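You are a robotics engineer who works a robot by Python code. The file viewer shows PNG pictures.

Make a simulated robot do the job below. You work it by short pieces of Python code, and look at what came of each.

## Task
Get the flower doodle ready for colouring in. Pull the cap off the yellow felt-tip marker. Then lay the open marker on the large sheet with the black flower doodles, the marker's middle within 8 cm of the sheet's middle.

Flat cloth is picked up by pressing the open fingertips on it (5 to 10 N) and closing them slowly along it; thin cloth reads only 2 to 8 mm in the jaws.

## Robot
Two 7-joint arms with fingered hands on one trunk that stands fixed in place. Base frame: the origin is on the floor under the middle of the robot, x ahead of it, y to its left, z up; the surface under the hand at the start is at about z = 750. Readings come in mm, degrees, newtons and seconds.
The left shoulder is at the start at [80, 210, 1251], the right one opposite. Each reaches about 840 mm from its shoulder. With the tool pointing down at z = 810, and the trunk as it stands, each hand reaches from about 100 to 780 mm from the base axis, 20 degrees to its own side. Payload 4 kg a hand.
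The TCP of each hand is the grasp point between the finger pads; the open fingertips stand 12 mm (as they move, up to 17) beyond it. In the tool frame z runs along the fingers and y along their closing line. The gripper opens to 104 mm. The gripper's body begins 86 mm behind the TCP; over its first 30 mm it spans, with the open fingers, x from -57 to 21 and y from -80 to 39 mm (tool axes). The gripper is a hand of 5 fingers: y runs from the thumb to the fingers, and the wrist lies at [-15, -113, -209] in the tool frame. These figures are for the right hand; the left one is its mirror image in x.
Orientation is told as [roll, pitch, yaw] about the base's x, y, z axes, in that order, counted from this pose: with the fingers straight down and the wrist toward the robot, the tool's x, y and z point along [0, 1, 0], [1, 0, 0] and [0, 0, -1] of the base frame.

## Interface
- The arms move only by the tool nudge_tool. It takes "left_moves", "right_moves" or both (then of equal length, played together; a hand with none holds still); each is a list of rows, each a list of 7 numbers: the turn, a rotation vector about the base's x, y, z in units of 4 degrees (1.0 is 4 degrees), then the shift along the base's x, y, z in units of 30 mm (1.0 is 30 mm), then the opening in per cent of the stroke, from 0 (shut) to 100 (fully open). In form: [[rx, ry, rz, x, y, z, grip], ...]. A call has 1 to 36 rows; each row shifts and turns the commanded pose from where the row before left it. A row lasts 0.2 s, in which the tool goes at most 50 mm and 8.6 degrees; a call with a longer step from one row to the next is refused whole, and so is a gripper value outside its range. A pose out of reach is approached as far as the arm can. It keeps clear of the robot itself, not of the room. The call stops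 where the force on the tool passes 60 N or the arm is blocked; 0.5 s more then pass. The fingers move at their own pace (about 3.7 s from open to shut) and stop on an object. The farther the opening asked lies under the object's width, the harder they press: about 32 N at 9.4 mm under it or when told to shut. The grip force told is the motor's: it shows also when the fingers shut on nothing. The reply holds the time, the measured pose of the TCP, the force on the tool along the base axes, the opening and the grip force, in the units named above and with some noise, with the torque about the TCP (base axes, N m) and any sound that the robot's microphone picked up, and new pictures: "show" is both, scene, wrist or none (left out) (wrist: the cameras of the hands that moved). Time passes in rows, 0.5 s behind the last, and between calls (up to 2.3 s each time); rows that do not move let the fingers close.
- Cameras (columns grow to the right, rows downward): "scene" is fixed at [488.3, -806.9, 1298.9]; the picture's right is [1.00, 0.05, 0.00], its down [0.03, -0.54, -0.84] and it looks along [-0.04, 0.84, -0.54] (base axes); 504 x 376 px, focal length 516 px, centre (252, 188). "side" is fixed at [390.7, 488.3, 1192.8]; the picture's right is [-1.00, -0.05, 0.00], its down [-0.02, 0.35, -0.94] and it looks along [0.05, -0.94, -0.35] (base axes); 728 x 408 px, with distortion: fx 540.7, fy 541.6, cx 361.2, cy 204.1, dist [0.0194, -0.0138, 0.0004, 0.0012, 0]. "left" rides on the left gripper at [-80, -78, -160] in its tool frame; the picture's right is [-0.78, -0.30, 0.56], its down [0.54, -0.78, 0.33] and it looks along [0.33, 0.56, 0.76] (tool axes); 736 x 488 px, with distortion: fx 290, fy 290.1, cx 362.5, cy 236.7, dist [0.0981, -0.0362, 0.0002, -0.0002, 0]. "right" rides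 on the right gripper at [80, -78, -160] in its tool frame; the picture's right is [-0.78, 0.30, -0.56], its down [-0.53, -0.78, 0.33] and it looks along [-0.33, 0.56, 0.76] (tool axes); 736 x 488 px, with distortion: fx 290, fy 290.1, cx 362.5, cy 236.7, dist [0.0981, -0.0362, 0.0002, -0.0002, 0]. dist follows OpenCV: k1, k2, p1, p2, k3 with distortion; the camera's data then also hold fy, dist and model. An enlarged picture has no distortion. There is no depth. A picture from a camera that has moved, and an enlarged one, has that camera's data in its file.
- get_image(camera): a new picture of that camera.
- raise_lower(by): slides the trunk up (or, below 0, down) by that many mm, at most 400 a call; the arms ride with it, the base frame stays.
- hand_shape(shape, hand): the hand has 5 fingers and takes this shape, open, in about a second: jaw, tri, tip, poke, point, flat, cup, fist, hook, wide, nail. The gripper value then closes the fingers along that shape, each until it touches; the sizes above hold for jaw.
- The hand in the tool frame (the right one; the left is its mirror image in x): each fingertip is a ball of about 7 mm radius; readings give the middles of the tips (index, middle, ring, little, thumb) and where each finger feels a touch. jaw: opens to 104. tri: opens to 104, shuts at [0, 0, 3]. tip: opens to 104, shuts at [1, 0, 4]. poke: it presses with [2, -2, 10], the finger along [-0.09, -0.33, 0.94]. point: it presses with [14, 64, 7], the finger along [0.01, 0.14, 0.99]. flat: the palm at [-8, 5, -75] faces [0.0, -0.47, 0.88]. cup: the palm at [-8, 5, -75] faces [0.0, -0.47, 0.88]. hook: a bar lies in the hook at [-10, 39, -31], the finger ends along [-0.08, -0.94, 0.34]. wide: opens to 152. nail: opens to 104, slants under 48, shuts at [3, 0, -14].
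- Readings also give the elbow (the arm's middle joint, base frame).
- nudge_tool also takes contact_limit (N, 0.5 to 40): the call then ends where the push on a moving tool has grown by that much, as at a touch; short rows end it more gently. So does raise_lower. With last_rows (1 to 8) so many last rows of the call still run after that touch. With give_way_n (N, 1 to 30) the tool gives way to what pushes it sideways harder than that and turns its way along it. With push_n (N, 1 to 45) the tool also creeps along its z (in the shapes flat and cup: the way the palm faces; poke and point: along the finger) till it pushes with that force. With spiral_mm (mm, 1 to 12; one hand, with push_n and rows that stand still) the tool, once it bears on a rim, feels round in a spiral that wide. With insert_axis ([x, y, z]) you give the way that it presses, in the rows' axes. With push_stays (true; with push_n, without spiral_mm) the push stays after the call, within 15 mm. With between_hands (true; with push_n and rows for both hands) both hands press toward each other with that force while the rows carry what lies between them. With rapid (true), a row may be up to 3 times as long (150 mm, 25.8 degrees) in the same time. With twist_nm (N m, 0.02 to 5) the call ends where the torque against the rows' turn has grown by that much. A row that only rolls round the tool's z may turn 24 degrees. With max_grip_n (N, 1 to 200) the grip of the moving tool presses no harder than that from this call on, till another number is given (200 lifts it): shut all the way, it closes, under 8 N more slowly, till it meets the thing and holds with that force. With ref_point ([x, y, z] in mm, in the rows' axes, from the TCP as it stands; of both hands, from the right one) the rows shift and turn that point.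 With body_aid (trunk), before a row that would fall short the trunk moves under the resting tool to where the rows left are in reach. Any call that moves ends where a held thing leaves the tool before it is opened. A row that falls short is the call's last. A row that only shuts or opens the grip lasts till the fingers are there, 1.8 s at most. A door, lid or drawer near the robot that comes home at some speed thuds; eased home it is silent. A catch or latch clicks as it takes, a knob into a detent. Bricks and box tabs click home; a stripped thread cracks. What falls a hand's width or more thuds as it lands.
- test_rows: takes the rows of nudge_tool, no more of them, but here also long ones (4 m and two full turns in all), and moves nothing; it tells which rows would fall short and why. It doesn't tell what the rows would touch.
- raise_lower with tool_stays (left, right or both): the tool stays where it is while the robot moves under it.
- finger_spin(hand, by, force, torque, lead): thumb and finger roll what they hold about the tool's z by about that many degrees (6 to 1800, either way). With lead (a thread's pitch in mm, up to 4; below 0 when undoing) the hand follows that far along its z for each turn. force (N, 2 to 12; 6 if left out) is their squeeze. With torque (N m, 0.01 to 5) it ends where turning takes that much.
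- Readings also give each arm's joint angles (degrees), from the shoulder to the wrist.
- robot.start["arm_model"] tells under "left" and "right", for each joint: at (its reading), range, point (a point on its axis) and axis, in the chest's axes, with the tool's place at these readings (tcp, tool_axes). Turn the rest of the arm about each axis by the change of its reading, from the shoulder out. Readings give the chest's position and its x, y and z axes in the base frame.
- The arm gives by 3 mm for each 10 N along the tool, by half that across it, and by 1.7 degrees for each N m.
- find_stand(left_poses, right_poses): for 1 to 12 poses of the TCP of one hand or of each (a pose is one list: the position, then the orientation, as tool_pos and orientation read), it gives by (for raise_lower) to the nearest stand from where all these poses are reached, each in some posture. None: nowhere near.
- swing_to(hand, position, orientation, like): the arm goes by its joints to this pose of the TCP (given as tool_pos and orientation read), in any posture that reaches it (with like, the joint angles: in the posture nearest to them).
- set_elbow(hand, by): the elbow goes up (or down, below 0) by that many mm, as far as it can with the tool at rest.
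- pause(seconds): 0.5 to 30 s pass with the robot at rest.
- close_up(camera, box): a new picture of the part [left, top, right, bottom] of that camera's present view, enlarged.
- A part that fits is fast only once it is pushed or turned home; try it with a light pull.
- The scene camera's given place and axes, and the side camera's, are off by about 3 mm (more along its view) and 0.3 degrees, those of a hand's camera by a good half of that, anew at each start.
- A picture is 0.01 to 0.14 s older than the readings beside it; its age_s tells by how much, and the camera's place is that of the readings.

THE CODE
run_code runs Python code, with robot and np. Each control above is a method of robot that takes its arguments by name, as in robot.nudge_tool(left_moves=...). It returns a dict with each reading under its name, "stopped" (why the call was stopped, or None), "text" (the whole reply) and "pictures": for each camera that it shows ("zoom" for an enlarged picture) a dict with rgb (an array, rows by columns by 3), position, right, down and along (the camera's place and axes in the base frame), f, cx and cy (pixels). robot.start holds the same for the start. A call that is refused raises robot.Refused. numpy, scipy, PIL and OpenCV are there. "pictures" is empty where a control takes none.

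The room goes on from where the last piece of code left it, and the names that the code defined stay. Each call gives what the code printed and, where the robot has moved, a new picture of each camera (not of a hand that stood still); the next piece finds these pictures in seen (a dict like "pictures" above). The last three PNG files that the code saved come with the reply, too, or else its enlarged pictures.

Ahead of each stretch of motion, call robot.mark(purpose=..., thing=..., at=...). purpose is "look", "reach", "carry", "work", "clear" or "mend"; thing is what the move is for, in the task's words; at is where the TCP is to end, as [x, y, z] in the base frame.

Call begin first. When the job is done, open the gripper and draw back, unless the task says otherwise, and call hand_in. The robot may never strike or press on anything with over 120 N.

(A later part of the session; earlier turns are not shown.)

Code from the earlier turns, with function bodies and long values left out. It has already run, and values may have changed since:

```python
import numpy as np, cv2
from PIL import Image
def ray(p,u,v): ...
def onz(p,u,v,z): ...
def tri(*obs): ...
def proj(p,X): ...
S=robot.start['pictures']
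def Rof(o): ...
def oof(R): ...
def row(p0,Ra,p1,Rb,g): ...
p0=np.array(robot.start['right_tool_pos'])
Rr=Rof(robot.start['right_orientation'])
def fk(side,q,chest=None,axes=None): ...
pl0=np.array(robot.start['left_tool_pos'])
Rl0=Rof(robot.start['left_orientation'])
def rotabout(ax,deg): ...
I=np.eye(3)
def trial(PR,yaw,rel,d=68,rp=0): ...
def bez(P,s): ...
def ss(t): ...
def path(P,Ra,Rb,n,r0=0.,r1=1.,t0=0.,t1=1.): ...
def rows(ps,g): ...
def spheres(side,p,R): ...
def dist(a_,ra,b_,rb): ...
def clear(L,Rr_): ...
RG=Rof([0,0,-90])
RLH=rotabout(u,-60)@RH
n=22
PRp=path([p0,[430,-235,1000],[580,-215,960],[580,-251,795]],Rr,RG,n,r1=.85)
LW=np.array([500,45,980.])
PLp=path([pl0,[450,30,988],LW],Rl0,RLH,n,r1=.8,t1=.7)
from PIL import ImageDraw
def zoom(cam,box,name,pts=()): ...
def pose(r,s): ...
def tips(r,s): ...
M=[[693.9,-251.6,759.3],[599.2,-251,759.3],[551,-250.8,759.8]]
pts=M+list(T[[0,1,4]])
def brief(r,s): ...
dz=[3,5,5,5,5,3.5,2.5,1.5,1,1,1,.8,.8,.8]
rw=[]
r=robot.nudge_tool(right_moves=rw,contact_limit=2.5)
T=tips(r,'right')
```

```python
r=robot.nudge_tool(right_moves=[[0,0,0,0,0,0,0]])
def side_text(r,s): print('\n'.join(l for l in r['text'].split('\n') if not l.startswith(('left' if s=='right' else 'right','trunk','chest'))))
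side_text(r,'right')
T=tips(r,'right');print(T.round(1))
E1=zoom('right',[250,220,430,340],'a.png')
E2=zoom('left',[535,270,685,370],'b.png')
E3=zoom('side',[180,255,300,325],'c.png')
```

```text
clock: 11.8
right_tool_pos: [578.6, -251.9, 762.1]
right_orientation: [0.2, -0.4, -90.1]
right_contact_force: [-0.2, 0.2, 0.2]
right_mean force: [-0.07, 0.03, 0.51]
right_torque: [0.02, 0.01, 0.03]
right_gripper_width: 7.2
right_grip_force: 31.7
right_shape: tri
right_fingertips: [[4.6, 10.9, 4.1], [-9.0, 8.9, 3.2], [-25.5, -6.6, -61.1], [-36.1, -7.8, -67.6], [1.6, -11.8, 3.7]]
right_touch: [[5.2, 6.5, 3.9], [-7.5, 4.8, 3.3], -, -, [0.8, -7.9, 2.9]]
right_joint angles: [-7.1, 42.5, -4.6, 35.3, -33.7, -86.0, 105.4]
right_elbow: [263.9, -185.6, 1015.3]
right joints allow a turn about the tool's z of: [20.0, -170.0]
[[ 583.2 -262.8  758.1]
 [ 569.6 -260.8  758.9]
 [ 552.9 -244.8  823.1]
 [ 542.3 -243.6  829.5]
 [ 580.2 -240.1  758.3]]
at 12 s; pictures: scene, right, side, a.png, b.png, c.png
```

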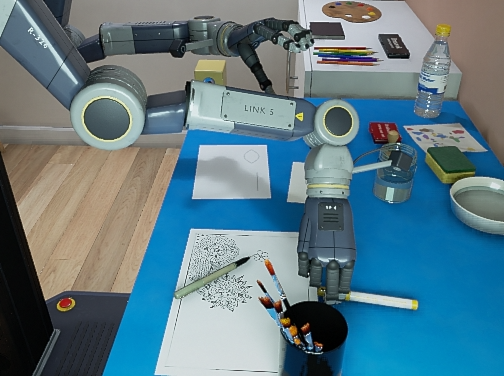

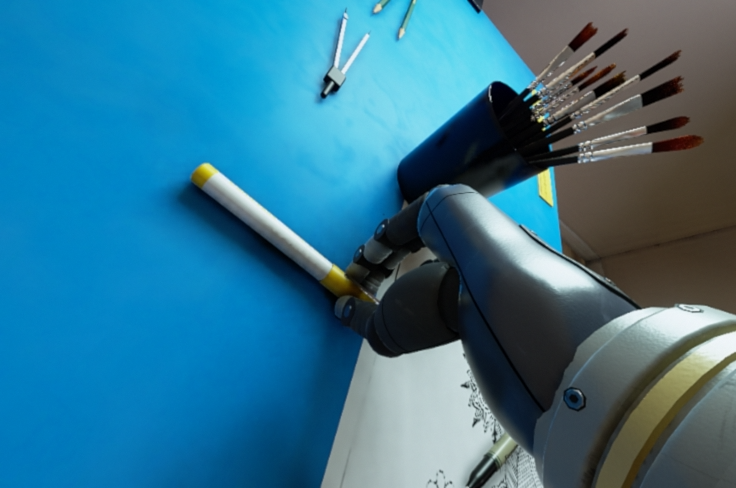

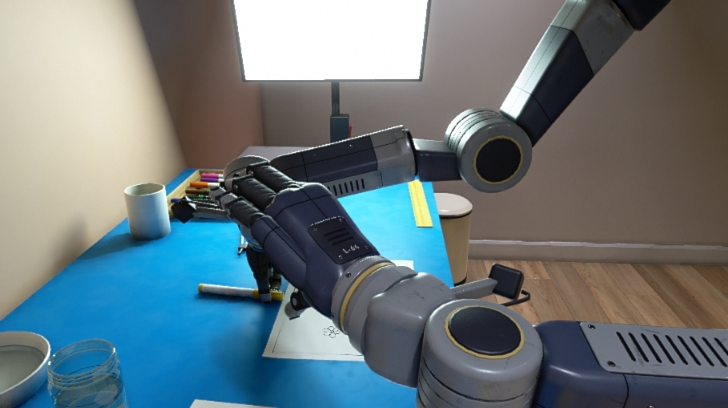

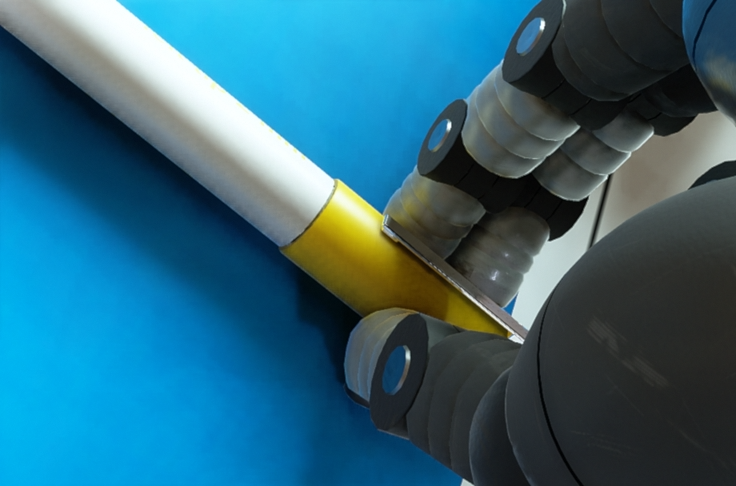

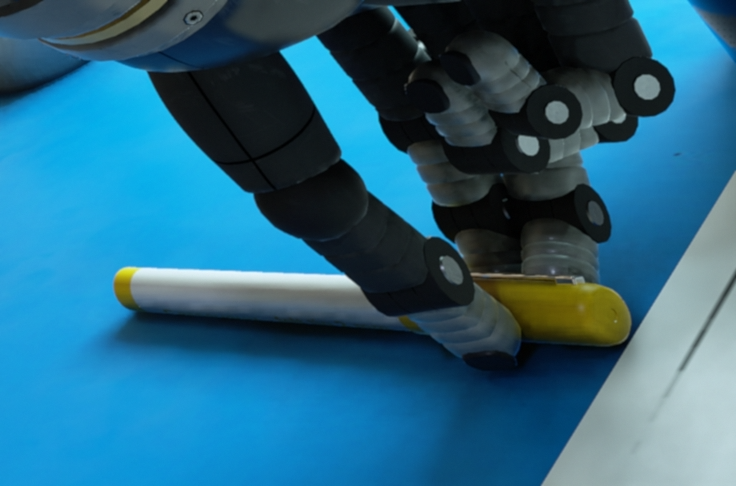

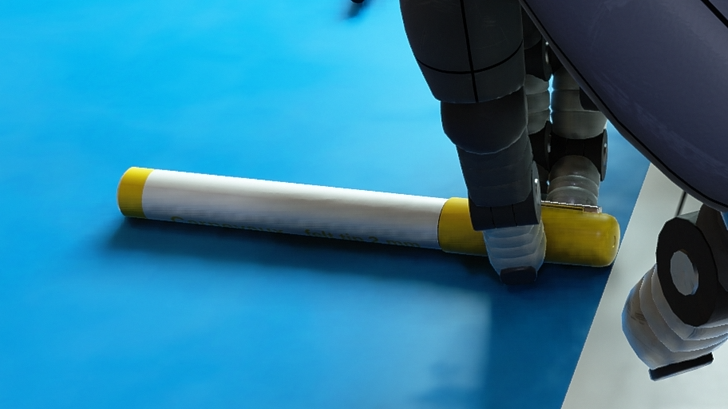

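```python
pG,RGm=pose(r,'right')
tail=tri((E3,120,192),(seen['right'],199,172),(seen['scene'],418,305));print(tail)
print(onz(seen['right'],199,172,759.3),onz(E1,306,217,759.3),onz(E3,120,192,759.3))
tl=RGm.T@(onz(seen['right'],199,172,759.3)-pG);mo=RGm.T@(onz(E1,306,217,759.3)-pG);print(tl,mo,np.degrees(np.arctan2(tl[1]-mo[1],tl[0]-mo[0])))
pl,Rl=pose(r,'left')
PR=np.array([490,-165,900.]);RH=Rof([0,0,-37])
u=RH@np.array([np.cos(np.radians(8)),np.sin(np.radians(8)),0]);c0=PR+RH@np.array([0,-1,3])
RLH=rotabout(u,-60)@Rof([0,0,-45])@rotabout([0,0,1],8)
print('u',u,'u in left',RLH.T@u)
PL=c0+66*u-RLH@np.array([0,-1,3])
pre=PL-35*RLH[:,2]+12*u
n=20
PRp=path([pG,pG+[0,0,70],PR+[25,-25,0],PR],RGm,RH,n,r0=.12,r1=.85,t1=.85)
PLp=path([pl,[520,0,935],pre],Rl,RLH,n,t0=.1,r0=.1)
clear(PLp,PRp)
clear([(PL,RLH)],[(PR,RH)]);print(PL,pre,oof(RLH))
print(robot.test_rows(left_moves=rows(PLp,36)+[row(pre,I,PL,I,36),row(PL,I,PL+60*u,I,36)],right_moves=rows(PRp,0)+[[0]*7]*2)['text'])
```

```text
(array([ 693.1, -267.6,  760.2]), [0.4, 4.0, 3.9])
[ 689.31783613 -266.59937361  759.3       ] [ 599.33109626 -252.52812846  759.3       ] [ 693.781074   -269.96752235  759.3       ]
[110.73252096  14.48621121   3.28775137] [20.72224666  0.57238298  2.87641595] 8.787256730769332
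u [0.70710678 0.70710678 0.        ] u in left [ 9.90268069e-01 -1.39173101e-01  6.64192753e-18]
hand-hand [110. 109. 107. 102.  94.  82.  71.  62.  58.  61.  39.  25.  17.  18.
  18.  23.  29.  31.  33.  34.  33.] 
left-obst 159.0 right-obst [ 36.  37.  36.  36.  38.  39.  43.  48.  56.  66.  76.  86.  93.  99.
 105. 110. 113. 114. 114. 114. 114.]
hand-hand [16.] 
left-obst 174.0 right-obst [114.]
[ 534.28499713 -116.34054299  899.3575973 ] [521.33724326 -86.42222636 916.8575973 ] [ 13.55286811 -59.04786932 -60.69969979]
every row is in reach
left fingertips at the last pose, as now bent (base frame): [[589.0, -106.0, 947.0], [602.0, -96.0, 949.0], [613.0, -83.0, 954.0], [612.0, -60.0, 963.0], [563.0, -49.0, 848.0]]
right fingertips at the last pose, as now bent (base frame): [[501.0, -167.0, 896.0], [491.0, -177.0, 897.0], [469.0, -180.0, 961.0], [462.0, -188.0, 967.0], [481.0, -156.0, 897.0]]
at 12 s; pictures: scene, side
```

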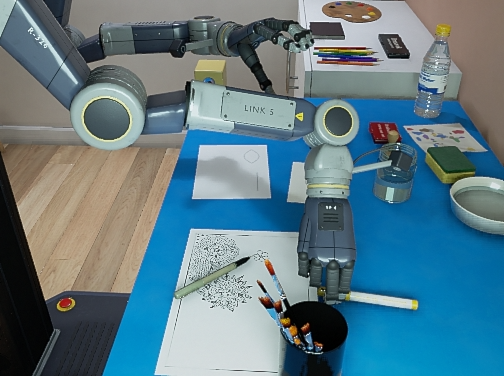

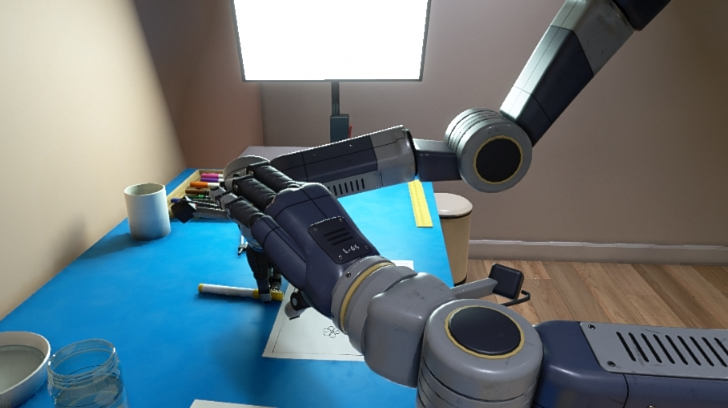

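```python
def near(l,r_):
    a_,ra=spheres('left',*l);b_,rb=spheres('right',*r_)
    D_=np.linalg.norm(a_[:,None]-b_[None],axis=2)-ra[:,None]-rb[None]
    idx=np.dstack(np.unravel_index(np.argsort(D_.ravel())[:5],D_.shape))[0]
    return [(int(i),int(j),round(D_[i,j])) for i,j in idx]
print(near((PL,RLH),(PR,RH)),near(PLp[12],PRp[12]))
PR=np.array([490,-165,915.]);c0=PR+RH@np.array([0,-1,3])
for rel,d_ in ((60,66),(60,72),(68,70),(75,70)):
    RL_=rotabout(u,-rel)@Rof([0,0,-45])@rotabout([0,0,1],8);PL_=c0+d_*u-RL_@np.array([0,-1,3])
    print(rel,d_,near((PL_,RL_),(PR,RH)),'wrist',(PL_+RL_@[15,-113,-209]).round())
RLH=rotabout(u,-68)@Rof([0,0,-45])@rotabout([0,0,1],8);PL=c0+70*u-RLH@np.array([0,-1,3]);pre=PL-35*RLH[:,2]+10*u
PRp=path([pG,pG+[0,0,80],PR+[25,-30,0],PR],RGm,RH,n,r0=.12,r1=.8,t1=.9)
PLp=path([pl,[510,20,925],pre],Rl,RLH,n,t0=.05,r0=.05)
clear(PLp,PRp)
print(robot.test_rows(left_moves=rows(PLp,36)+[row(pre,I,PL,I,36),row(PL,I,PL+60*u,I,36)],right_moves=rows(PRp,0)+[[0]*7]*2)['text'])
```

```text
[(0, 2, 16), (0, 3, 17), (1, 3, 18), (1, 4, 23), (0, 1, 28)] [(1, 32, 17), (7, 32, 24), (0, 32, 24), (2, 32, 28), (6, 32, 31)]
60 66 [(0, 2, 16), (0, 3, 17), (1, 3, 18), (1, 4, 23), (0, 1, 28)] wrist [389.  72. 924.]
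60 72 [(0, 2, 21), (0, 3, 23), (1, 3, 23), (1, 4, 28), (0, 1, 32)] wrist [393.  76. 924.]
68 70 [(0, 3, 21), (0, 2, 24), (1, 3, 27), (1, 4, 27), (0, 4, 33)] wrist [392.  74. 891.]
75 70 [(0, 3, 22), (0, 2, 29), (1, 4, 30), (0, 4, 31), (1, 3, 32)] wrist [396.  71. 862.]
hand-hand [110. 109. 107. 101.  93.  85.  77.  72.  72.  78.  57.  43.  37.  34.
  36.  35.  37.  39.  41.  40.  39.] 
left-obst 162.0 right-obst [ 36.  37.  36.  36.  37.  37.  39.  43.  50.  58.  68.  80.  89.  97.
 104. 109. 112. 114. 115. 115. 115.]
every row is in reach
left fingertips at the last pose, as now bent (base frame): [[586.0, -98.0, 965.0], [600.0, -88.0, 968.0], [610.0, -74.0, 973.0], [608.0, -51.0, 979.0], [571.0, -51.0, 859.0]]
right fingertips at the last pose, as now bent (base frame): [[501.0, -167.0, 911.0], [491.0, -177.0, 912.0], [469.0, -180.0, 976.0], [462.0, -188.0, 982.0], [481.0, -156.0, 912.0]]
at 12 s; pictures: scene, side
```

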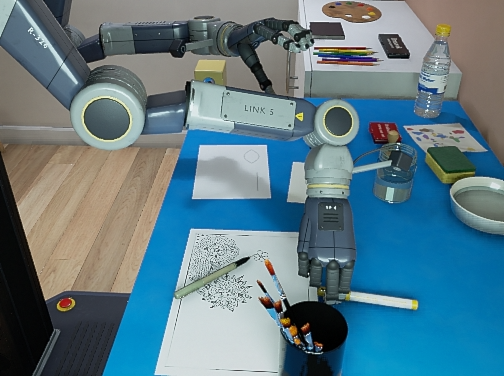

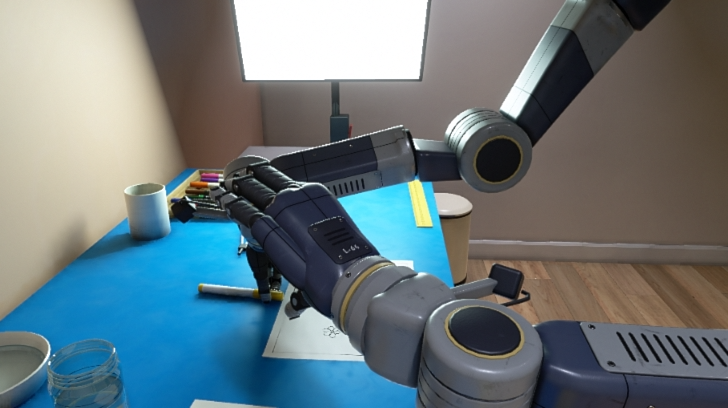

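```python
robot.mark(purpose='carry',thing='yellow felt-tip marker',at=[float(x) for x in PR])
robot.hand_shape(shape='tri',hand='left')
r=robot.nudge_tool(left_moves=rows(PLp,36),right_moves=rows(PRp,0))
print(r['text'])
pr,Rr_=pose(r,'right');pl,Rl=pose(r,'left')
ax_t=np.array([np.cos(np.radians(8.8)),np.sin(np.radians(8.8)),0])
M=[pr+Rr_@(np.array([0,-2,3])+s*ax_t) for s in (20.5,115)]
def box(cam,X,w,h):
    p=robot.get_image(camera=cam)['pictures'][cam];c=proj(p,X);H,W=p['rgb'].shape[:2]
    x0=int(np.clip(c[0]-w/2,0,W-w));y0=int(np.clip(c[1]-h/2,0,H-h));return [x0,y0,x0+w,y0+h]
mid=(M[0]+M[1])/2
E1=zoom('right',box('right',mid,300,200),'a.png',M)
E2=zoom('left',box('left',mid,210,140),'b.png',M)
E3=zoom('scene',box('scene',mid,140,105),'c.png',M)
```

```text
clock: 17.3
left_tool_pos: [520.8, -84.7, 925.5]
left_orientation: [18.6, -66.6, -65.0]
left_contact_force: [0.1, -0.1, 0.1]
left_torque: [0.02, -0.01, 0.04]
left_gripper_width: 36.8
left_grip_force: 0.1
left_shape: tri
left_fingertips: [[-8.2, 24.3, 4.2], [9.0, 24.7, 3.1], [24.7, -6.8, -56.6], [36.4, -8.0, -62.4], [0.1, -26.4, 3.1]]
left_joint angles: [-26.4, 6.7, 7.6, 70.5, 130.3, -40.9, -138.3]
left_elbow: [92.2, 201.7, 949.3]
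right_tool_pos: [489.8, -164.1, 914.9]
right_orientation: [-0.2, 0.2, -37.0]
right_contact_force: [-0.3, 0.4, 0.6]
right_torque: [0.0, -0.02, 0.01]
right_gripper_width: 0.0
right_grip_force: 22.8
right_shape: tri
right_fingertips: [[5.2, -8.1, -1.8], [-5.6, 7.6, 5.6], [-26.4, -4.0, -66.6], [-37.0, -6.0, -70.7], [-12.8, 10.6, -5.3]]
right_touch: [-, [-10.5, 7.4, 1.8], -, -, [-12.9, 5.6, 1.4]]
right_joint angles: [-6.4, 18.6, -14.4, 101.5, -26.3, -97.5, 49.2]
right_elbow: [157.1, -205.5, 959.2]
left joints allow a turn about the tool's z of: [300.0, -20.0]
right joints allow a turn about the tool's z of: [150.0, -240.0]
trunk travel left (down, up): [-626.0, 214.0]
chest position: [2.8, 0.7, 1251.2]
chest axes: [[1.0, 0.0, -0.002], [0.0, 1.0, 0.0002], [0.002, -0.0002, 1.0]]
at 17 s; pictures: scene, right, left, side, a.png, b.png, c.png
```

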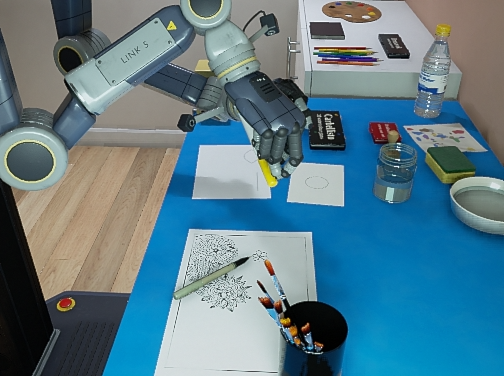

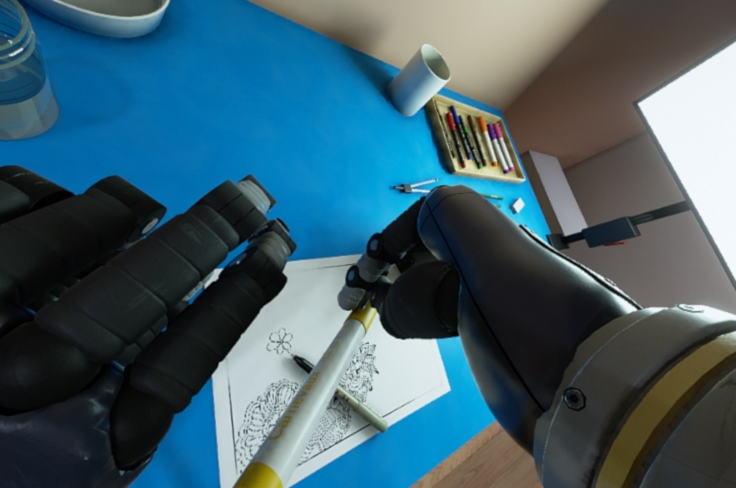

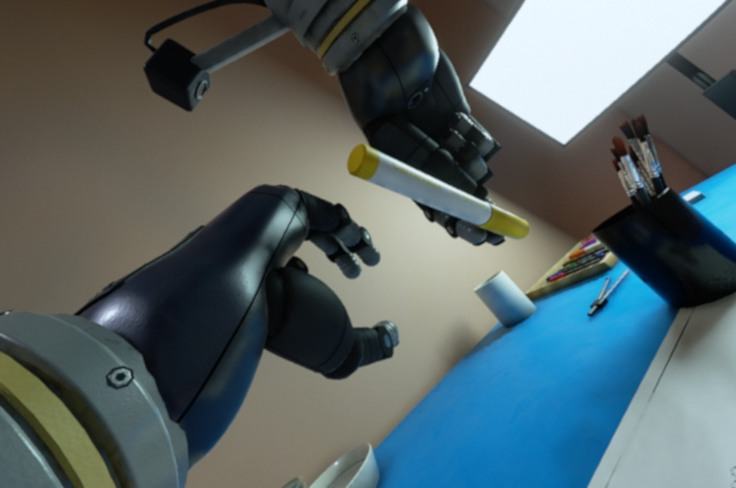

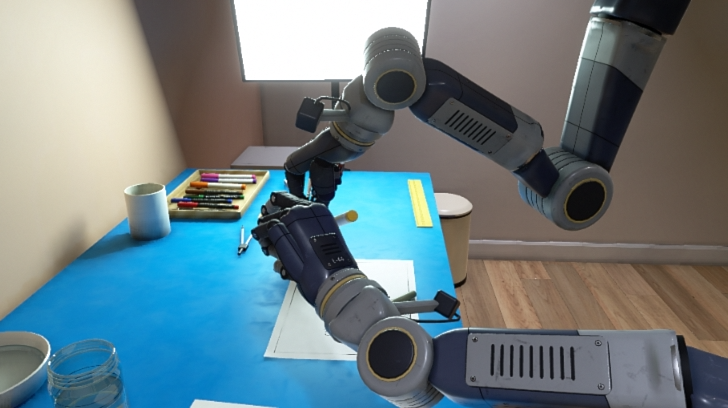

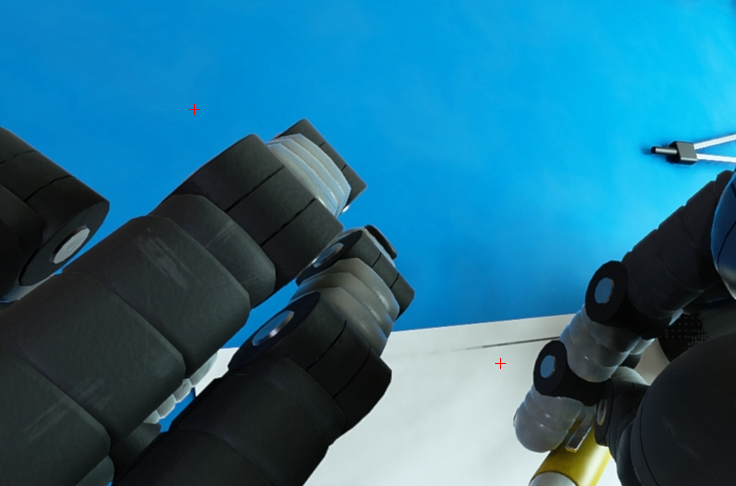

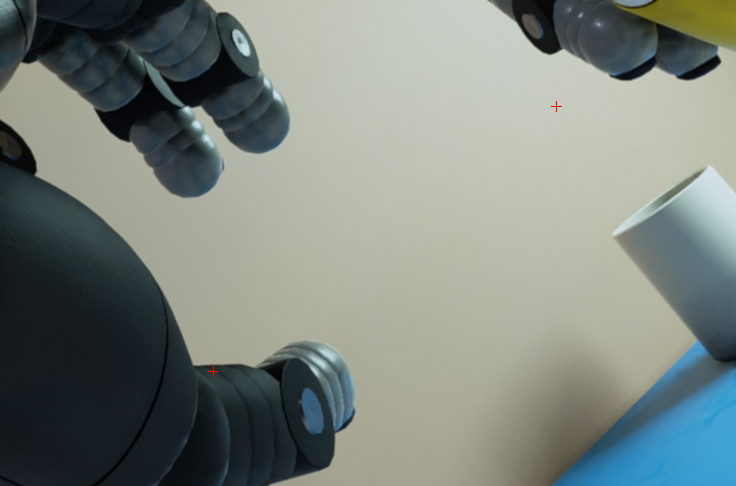

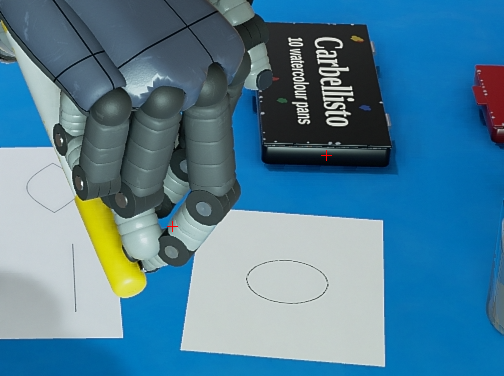

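```python
E1=zoom('right',[300,240,450,340],'a.png')
E2=zoom('left',[335,120,545,260],'b.png')
E3=zoom('scene',[235,135,315,195],'c.png')
```

```text
at 17 s; pictures: a.png, b.png, c.png
```

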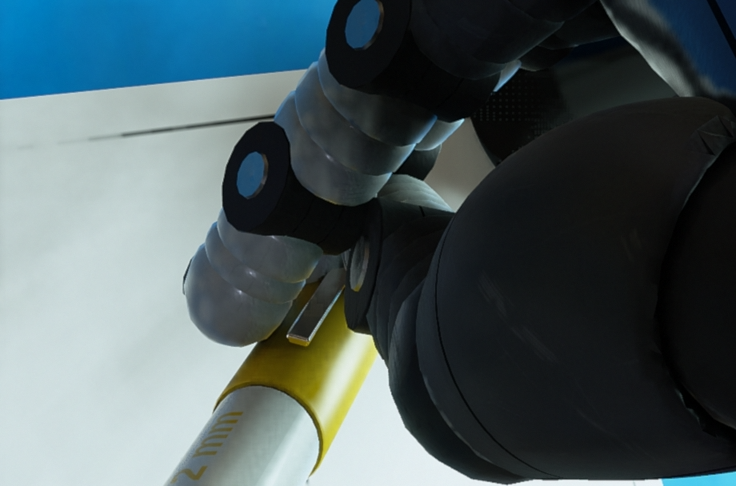

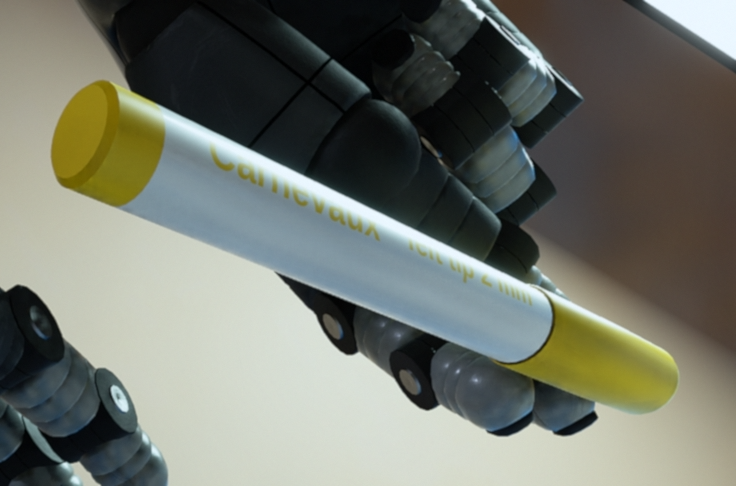

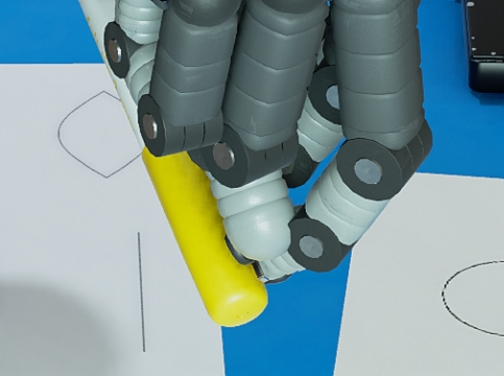

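```python
E4=zoom('side',[300,180,390,231],'a.png')
E5=zoom('right',[180,340,400,488],'b.png')
tail=tri((E2,81,133),(seen['side'],352.5,215.5));print('tail',tail)
mouth=tri((E2,520,325),(E1,268,430));print('mouth',mouth)
cend=tri((E2,662,384),(E3,241,312));print('capend',cend)
for nm,X in (('tail',tail),('mouth',mouth),('cend',cend)):
    print(nm,'in right',(Rr_.T@(X[0]-pr)).round(1),'in left',(Rl.T@(X[0]-pl)).round(1))
print(np.linalg.norm(tail[0]-mouth[0]),np.linalg.norm(cend[0]-mouth[0]),(tail[0]-mouth[0])/np.linalg.norm(tail[0]-mouth[0]))
E6=zoom('left',[335,120,545,260],'c.png')
print(np.abs(E6['rgb'].astype(float)-E2['rgb']).mean())
```

```text
tail (array([431.1, -77.4, 965.5]), [2.0, 2.0])
mouth (array([ 467.5, -151.6,  920.4]), [0.3, 0.3])
capend (array([ 484. , -185.4,  900.4]), [4.0, 4.0])
tail in right [ 33.7 -99.2 -50.4] in left [-56.   19.  -78.7]
mouth in right [ -3.5 -25.4  -5.4] in left [-84.4  10.5  10.6]
cend in right [-20.5   8.2  14.5] in left [-97.3   7.   51.1]
94.1520578638619 42.59917839583295 [-0.38660865  0.78808686  0.47901237]
3.311137576787738
at 17 s; pictures: a.png, b.png, c.png
```

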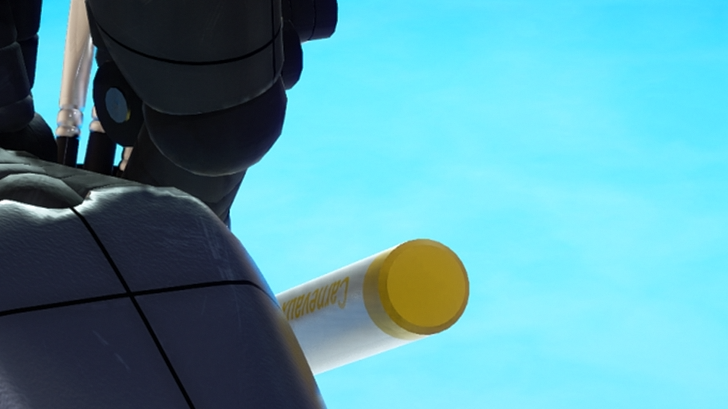

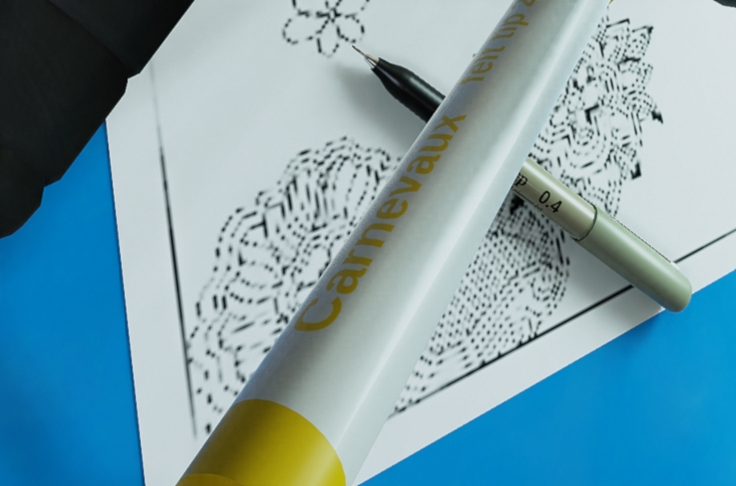

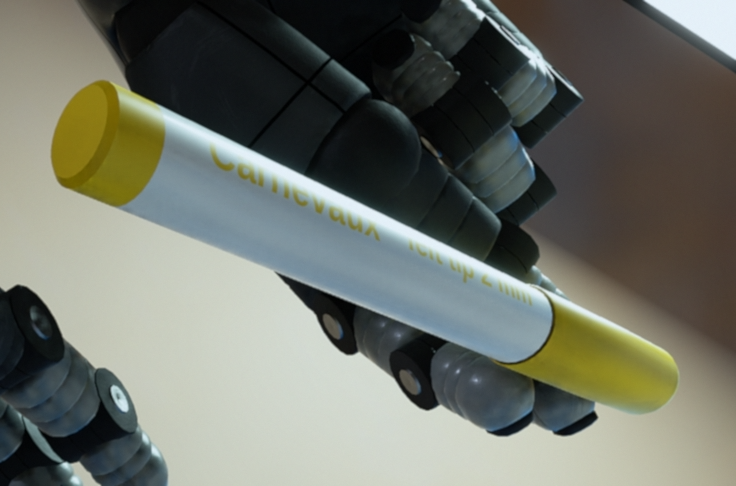

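```python
def plane(p,a_,b_):
    o,d1=ray(p,*a_);_,d2=ray(p,*b_);n_=np.cross(d1,d2);return o,n_/np.linalg.norm(n_)
# barrel silhouette in the right hand camera (E5) and in the left one (E2)
sil=[plane(E5,(240,399),(497,5)),plane(E5,(345,480),(606,8)),plane(E2,(165,107),(535,287)),plane(E2,(125,208),(500,362))]
from scipy.optimize import least_squares
def res(x):
    m=x[:3];v=x[3:6]/np.linalg.norm(x[3:6]);t=m+94.5*v;o_=[]
    for k,(o,n_) in enumerate(sil):
        w=1 if k<2 else .6
        o_+=[w*(abs((m-o)@n_)-x[6]),w*(abs((t-o)@n_)-x[6])]
    for X,obs in ((m,(E2,520,325)),(m,(E1,268,430)),(t,(E2,81,133)),(t,(E4,428,285))):
        o,d=ray(*obs);o_+=list(.5*np.cross(X-o,d))
    return o_+[np.linalg.norm(x[3:6])-1]
s_=least_squares(res,list(mouth[0])+[-.387,.788,.479,7]);print(s_.x.round(3),np.round(s_.fun,1))
mw=s_.x[:3];vw=s_.x[3:6]/np.linalg.norm(s_.x[3:6])
mt=Rr_.T@(mw-pr);vt=Rr_.T@vw;print(mt,vt)
def cyl(X):
    q=np.array(X)-mw;al=q@vw;rad=q-al*vw;return round(al,1),round(np.linalg.norm(rad),1),(rad/np.linalg.norm(rad)).round(2)
mcp=tri((E2,367,150),(E4,198,118));print('mcp',mcp,Rr_.T@(mcp[0]-pr),cyl(mcp[0]))
print('r',55/E2['f']*((mcp[0]-E2['position'])@E2['along']),63/E4['f']*((mcp[0]-E4['position'])@E4['along']))
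for nm,X in dict(cam=(80,-78,-160),wrist=(-15,-113,-209),cmc=(0,-35,-100),idx=(5.2,-8.1,-1.8)).items(): print(nm,cyl(pr+Rr_@X))
E7=zoom('side',[270,120,400,240],'a.png')
E8=zoom('left',[280,0,560,260],'b.png')
E9=zoom('left',[240,170,440,390],'c.png')
```

```text
[ 4.67954e+02 -1.50869e+02  9.20470e+02 -3.85000e-01  7.96000e-01
  4.67000e-01  6.89700e+00] [ 1.5 -0.4  0.5 -1.4  0.6 -0.  -0.5 -0.3  0.  -0.  -0.6 -0.2  0.1 -0.1
  0.4  0.3 -0.2 -1.4  0.4 -1.2 -0. ]
[ -2.59967464 -25.4292306   -5.47187387] [ 0.40208935 -0.78827911 -0.46576839]
mcp (array([ 470.4, -156.4,  963.7]), [0.6, 0.6]) [ -5.69578186 -20.29772574 -48.70985936] (np.float64(14.8), np.float64(41.0), array([ 0.2 , -0.42,  0.88]))
r 10.376973359451519 9.976562949391594
cam (np.float64(146.6), np.float64(109.4), array([ 0.59, -0.17,  0.79]))
wrist (np.float64(158.8), np.float64(155.0), array([-0.1 , -0.54,  0.84]))
cmc (np.float64(52.6), np.float64(79.2), array([ 0.19, -0.43,  0.88]))
idx (np.float64(-12.2), np.float64(15.0), array([0.92, 0.37, 0.13]))
at 17 s; pictures: a.png, b.png, c.png
```

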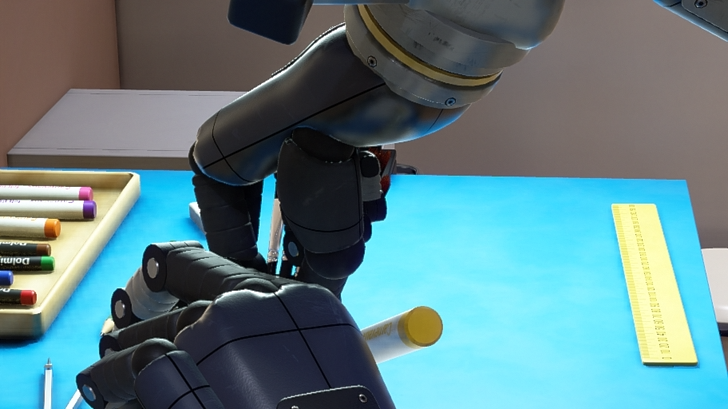

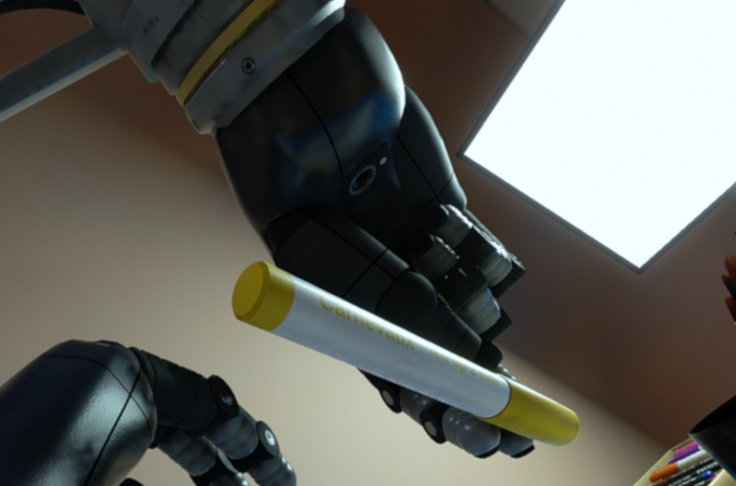

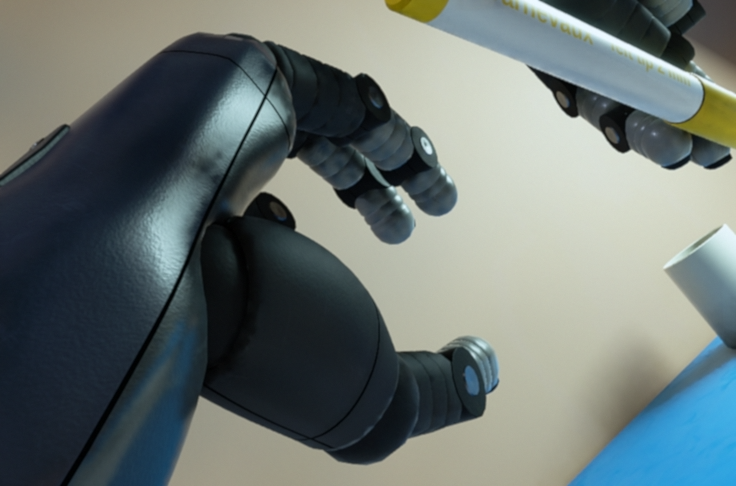

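```python
def chain(pts,rs,k=4):
    o=[]
    for i in range(len(pts)-1):
        for t in np.linspace(0,1,k): o.append(list(np.array(pts[i])*(1-t)+np.array(pts[i+1])*t)+[rs[i]*(1-t)+rs[i+1]*t])
    return o
def model(side,w,crossed=False):
    s=[];h=w/2+7.5
    for x,dz_ in ((7,0),(-11,0),(-28,-4),(-43,-16)):
        s+=chain([(x,h,4+dz_),(x,18+.78*h,-10+dz_),(x,36+.5*h,-30+dz_),(x,30,-70+dz_/2),(x*.8-3,-10,-100)],[7.5,8.5,9.5,13,16])
    if crossed: s+=chain([(-13,10,-5),(-8,-10,-25),(-6,-20,-49),(-4,-24,-62),(0,-33,-98)],[8,9,10.5,15,16])
    else: s+=chain([(0,-h,3),(0,-22-.65*h,-15),(0,-28-.42*h,-45),(0,-29-.3*h,-60),(0,-33,-98)],[8,9,10.5,15,16])
    s+=chain([(-15,-25,-108),(-15,-55,-132),(-15,-85,-172),(-15,-113,-209)],[30,40,42,52])
    s+=chain([(20,-85,-165),(80,-82,-168)],[10,12])+[[84,-85,-170,26]]
    s=np.array(s,float)
    if side=='left': s[:,0]*=-1
    return s
def place(m,p,R): return m[:,:3]@R.T+p,m[:,3]
wt=Rr_.T@np.array([.2,-.42,.88]);wt-=vt*(wt@vt);wt/=np.linalg.norm(wt)
MK=np.array([list(mt+vt*s)+[7.5] for s in np.linspace(-41,90,28)])
def plan(m_w,dyaw,rho,alpha,al=58,n=16,test=True):
    R1=rotabout([0,0,1],dyaw)@Rr_;v=R1@vt;R1=rotabout(v,rho)@R1;w=R1@wt;f=np.cross(v,w)
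    p1=np.array(m_w)-R1@mt;ca,sa=np.cos(np.radians(alpha)),np.sin(np.radians(alpha))
    RL=np.array([v,w*ca-f*sa,f*ca+w*sa]).T;P=np.array(m_w)+al*v;pre=P-32*RL[:,2]
    A_=path([pr,p1],Rr_,R1,n,r1=.85,t1=.85);B_=path([pl,(pl+pre)/2+[-15,25,0],pre],Rl,RL,n)
    ws=np.maximum(104-5.4*np.maximum(np.arange(n+1)-1,0),33)
    print('hand-hand',[round(dist(*place(model('left',ws[i]),*B_[i]),*place(model('right',0,True),*A_[i]))) for i in range(n+1)],'final',round(dist(*place(model('left',33),P,RL),*place(model('right',0,True),p1,R1))))
    print('left-marker',[round(dist(*place(model('left',ws[i]),*B_[i]),*place(MK,*A_[i]))) for i in range(n+1)])
    print('R',p1.round(),oof(R1).round(),'wrist',(p1+R1@[-15,-113,-209]).round(),'L',P.round(),'pre',pre.round(),'wrist',(P+RL@[15,-113,-209]).round(),'cam',(P+RL@[-80,-78,-160]).round())
    if test: print(robot.test_rows(left_moves=rows(B_,32)+[row(pre,I,P,I,32)],right_moves=rows(A_,0)+[[0]*7])['text'].split('\nleft fingertips')[0])
    return A_,B_,P,RL
for args in (([460,-165,935],-56,10,10),([470,-165,925],-65,10,10),([470,-160,925],-60,0,5)):
    print(args);plan(*args)
```

```text
([460, -165, 935], -56, 10, 10)
hand-hand [41, 41, 41, 39, 37, 33, 30, 27, 27, 27, 29, 31, 31, 31, 31, 30, 29] final 11
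left-marker [29, 28, 23, 16, 8, 3, 3, 9, 3, -1, 2, 9, 15, 19, 20, 21, 22]
R [ 462. -190.  927.] [ -8.   5. -89.] wrist [ 474.  -93. 1145.] L [ 486. -121.  962.] pre [ 458. -105.  962.] wrist [339.  42. 869.] cam [331. -70. 855.]
every row is in reach
([470, -165, 925], -65, 10, 10)
hand-hand [41, 41, 41, 39, 37, 33, 29, 27, 26, 28, 29, 31, 32, 31, 31, 30, 29] final 11
left-marker [29, 28, 23, 15, 8, 3, 5, 9, 2, 0, 6, 13, 19, 21, 21, 22, 22]
R [ 468. -190.  917.] [ -8.   5. -98.] wrist [ 495.  -97. 1135.] L [ 502. -125.  952.] pre [ 478. -105.  952.] wrist [383.  58. 859.] cam [357. -51. 845.]
every row is in reach
([470, -160, 925], -60, 0, 5)
hand-hand [41, 41, 41, 40, 38, 34, 29, 26, 23, 23, 23, 25, 25, 25, 25, 24, 24] final 9
left-marker [29, 28, 23, 15, 8, 3, 5, 11, 3, 1, 5, 12, 18, 21, 21, 22, 22]
R [ 469. -186.  919.] [ -0.   0. -97.] wrist [ 469.  -72. 1129.] L [ 499. -118.  952.] pre [473. -99. 950.] wrist [377.  55. 843.] cam [357. -55. 833.]
every row is in reach
at 17 s; pictures: scene, side
```

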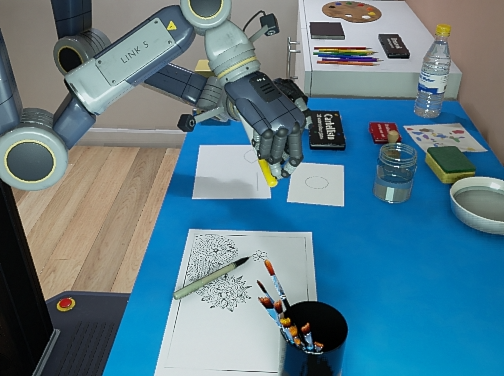

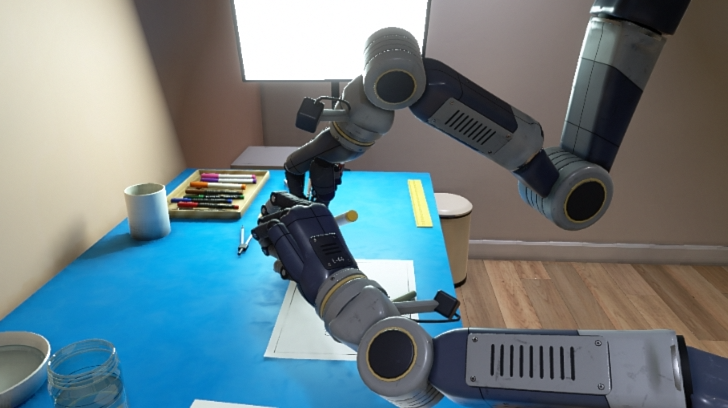

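```python
def plan(m_w,dyaw,rho,alpha,al=58,n=16,c1=(0,60,0),c2=(-25,45,5)):
    R1=rotabout([0,0,1],dyaw)@Rr_;v=R1@vt;R1=rotabout(v,rho)@R1;w=R1@wt;f=np.cross(v,w)
    p1=np.array(m_w)-R1@mt;ca,sa=np.cos(np.radians(alpha)),np.sin(np.radians(alpha))
    RL=np.array([v,w*ca-f*sa,f*ca+w*sa]).T;P=np.array(m_w)+al*v;pre=P-32*RL[:,2]
    A_=path([pr,p1],Rr_,R1,n,r1=.9,t1=.8);B_=path([pl,pl+c1,pre+c2,pre],Rl,RL,n)
    ws=np.maximum(104-5.4*np.maximum(np.arange(n+1)-1,0),33)
    print('hand-hand',[round(dist(*place(model('left',ws[i]),*B_[i]),*place(model('right',0,True),*A_[i]))) for i in range(n+1)],'final',round(dist(*place(model('left',33),P,RL),*place(model('right',0,True),p1,R1))))
    print('left-marker',[round(dist(*place(model('left',ws[i]),*B_[i]),*place(MK,*A_[i]))) for i in range(n+1)])
    print('R',p1.round(),oof(R1).round(),'wrist',(p1+R1@[-15,-113,-209]).round(),'L',P.round(),'pre',pre.round(),'wrist',(P+RL@[15,-113,-209]).round(),'cam',(P+RL@[-80,-78,-160]).round())
    print('max turn',max(np.linalg.norm(x[:3])*4 for x in rows(A_,0)+rows(B_,0)))
    print(robot.test_rows(left_moves=rows(B_,32)+[row(pre,I,P,I,32)],right_moves=rows(A_,0)+[[0]*7])['text'].split('\nleft fingertips')[0])
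    return A_,B_,P,RL
A_,B_,P,RL=plan([475,-180,930],-60,10,10)
```

```text
hand-hand [41, 43, 49, 54, 51, 52, 55, 52, 49, 45, 42, 39, 37, 34, 32, 30, 29] final 11
left-marker [29, 30, 29, 29, 27, 24, 19, 7, -4, 1, 13, 21, 26, 27, 25, 23, 22]
R [ 476. -205.  922.] [ -8.   5. -93.] wrist [ 494. -110. 1140.] L [ 504. -138.  957.] pre [ 477. -120.  957.] wrist [368.  35. 864.] cam [352. -76. 850.]
max turn 5.810330485241609
every row is in reach
at 17 s; pictures: scene, side
```

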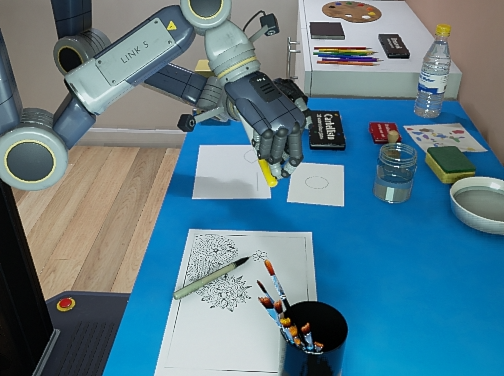

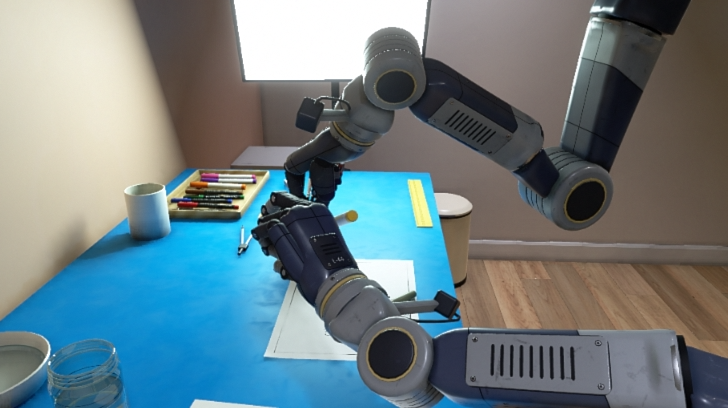

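```python
A_,B_,P,RL=plan([475,-180,930],-60,10,10,n=17,c1=(-12,62,25),c2=(-50,68,15))
```

```text
hand-hand [41, 43, 47, 49, 44, 42, 46, 51, 50, 48, 47, 46, 44, 42, 38, 33, 30, 29] final 11
left-marker [29, 30, 30, 30, 30, 30, 26, 14, 10, 16, 26, 34, 37, 37, 33, 28, 24, 22]
R [ 476. -205.  922.] [ -8.   5. -93.] wrist [ 494. -110. 1140.] L [ 504. -138.  957.] pre [ 477. -120.  957.] wrist [368.  35. 864.] cam [352. -76. 850.]
max turn 5.476969817059496
every row is in reach
at 17 s; pictures: scene, side
```

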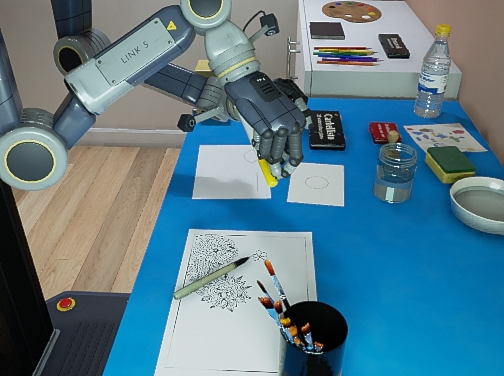

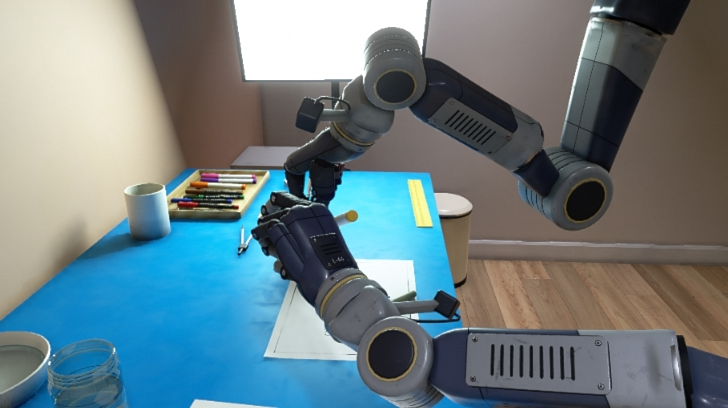

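```python
A_,B_,P,RL=plan([475,-180,930],-60,10,10,n=17,c1=(-12,75,25),c2=(-52,80,15))
robot.mark(purpose='mend',thing='yellow felt-tip marker',at=[float(x) for x in P])
r=robot.hand_shape(shape='jaw',hand='left')
print(r['right_fingertips'],r.get('right_touch'),r['right_grip_force'])
r=robot.nudge_tool(left_moves=rows(B_,32),right_moves=rows(A_,0))
print(r['text'])
pr,Rr_=pose(r,'right');pl,Rl=pose(r,'left')
M=[pr+Rr_@(mt+s*vt) for s in (0,58,94.5)]
mid=M[1]
E1=zoom('right',[140,250,440,488],'a.png',M)
E2=zoom('left',box('left',mid,210,140),'b.png',M)
E3=zoom('scene',box('scene',mid,140,105),'c.png',M)
```

```text
hand-hand [41, 43, 48, 49, 45, 44, 49, 58, 57, 56, 54, 52, 48, 44, 40, 34, 31, 29] final 11
left-marker [29, 30, 30, 32, 33, 34, 28, 18, 16, 22, 31, 38, 40, 39, 34, 29, 24, 22]
R [ 476. -205.  922.] [ -8.   5. -93.] wrist [ 494. -110. 1140.] L [ 504. -138.  957.] pre [ 477. -120.  957.] wrist [368.  35. 864.] cam [352. -76. 850.]
max turn 5.476969817059496
every row is in reach
[[5.5, -9.5, -2.9], [-8.4, 6.7, 4.6], [-26.4, -4.0, -66.6], [-37.0, -6.0, -70.7], [-14.0, 8.8, -5.9]] [None, None, None, None, [-13.4, 7.7, 1.0]] 23.5
clock: 24.5
left_tool_pos: [477.8, -119.8, 959.2]
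left_orientation: [90.4, -62.1, -124.2]
left_contact_force: [-0.3, -0.5, 0.5]
left_torque: [0.0, 0.02, 0.03]
left_gripper_width: 30.6
left_grip_force: 0.1
left_shape: jaw
left_fingertips: [[-6.2, 23.6, 4.1], [10.5, 23.6, 4.0], [26.4, 24.9, -0.2], [42.3, 26.3, -12.4], [-0.3, -25.1, 2.7]]
left_joint angles: [-83.8, 37.3, 110.0, 63.1, 91.5, -84.9, -168.3]
left_elbow: [77.3, 22.1, 1018.0]
right_tool_pos: [474.2, -205.0, 923.3]
right_orientation: [-8.2, 4.6, -92.5]
right_contact_force: [-0.4, 0.4, -0.4]
right_torque: [0.02, 0.01, 0.04]
right_gripper_width: 0.0
right_grip_force: 32.2
right_shape: tri
right_fingertips: [[4.3, -13.8, -5.1], [-8.4, 6.7, 4.6], [-26.4, -4.0, -66.6], [-37.0, -6.0, -70.7], [-14.4, 10.8, -6.4]]
right_touch: [[-2.3, -15.5, -4.8], -, -, -, [-13.5, 7.7, -0.2]]
right_joint angles: [-36.2, 40.5, 35.4, 78.9, -60.1, -115.1, 73.1]
right_elbow: [220.6, -94.1, 1014.9]
left joints allow a turn about the tool's z of: [10.0, -50.0]
right joints allow a turn about the tool's z of: [100.0, -150.0]
trunk travel left (down, up): [-626.0, 214.0]
chest position: [2.8, -1.3, 1251.2]
chest axes: [[1.0, 0.0, -0.0022], [0.0, 1.0, 0.0005], [0.0022, -0.0005, 1.0]]
at 24 s; pictures: scene, right, left, side, a.png, b.png, c.png
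```

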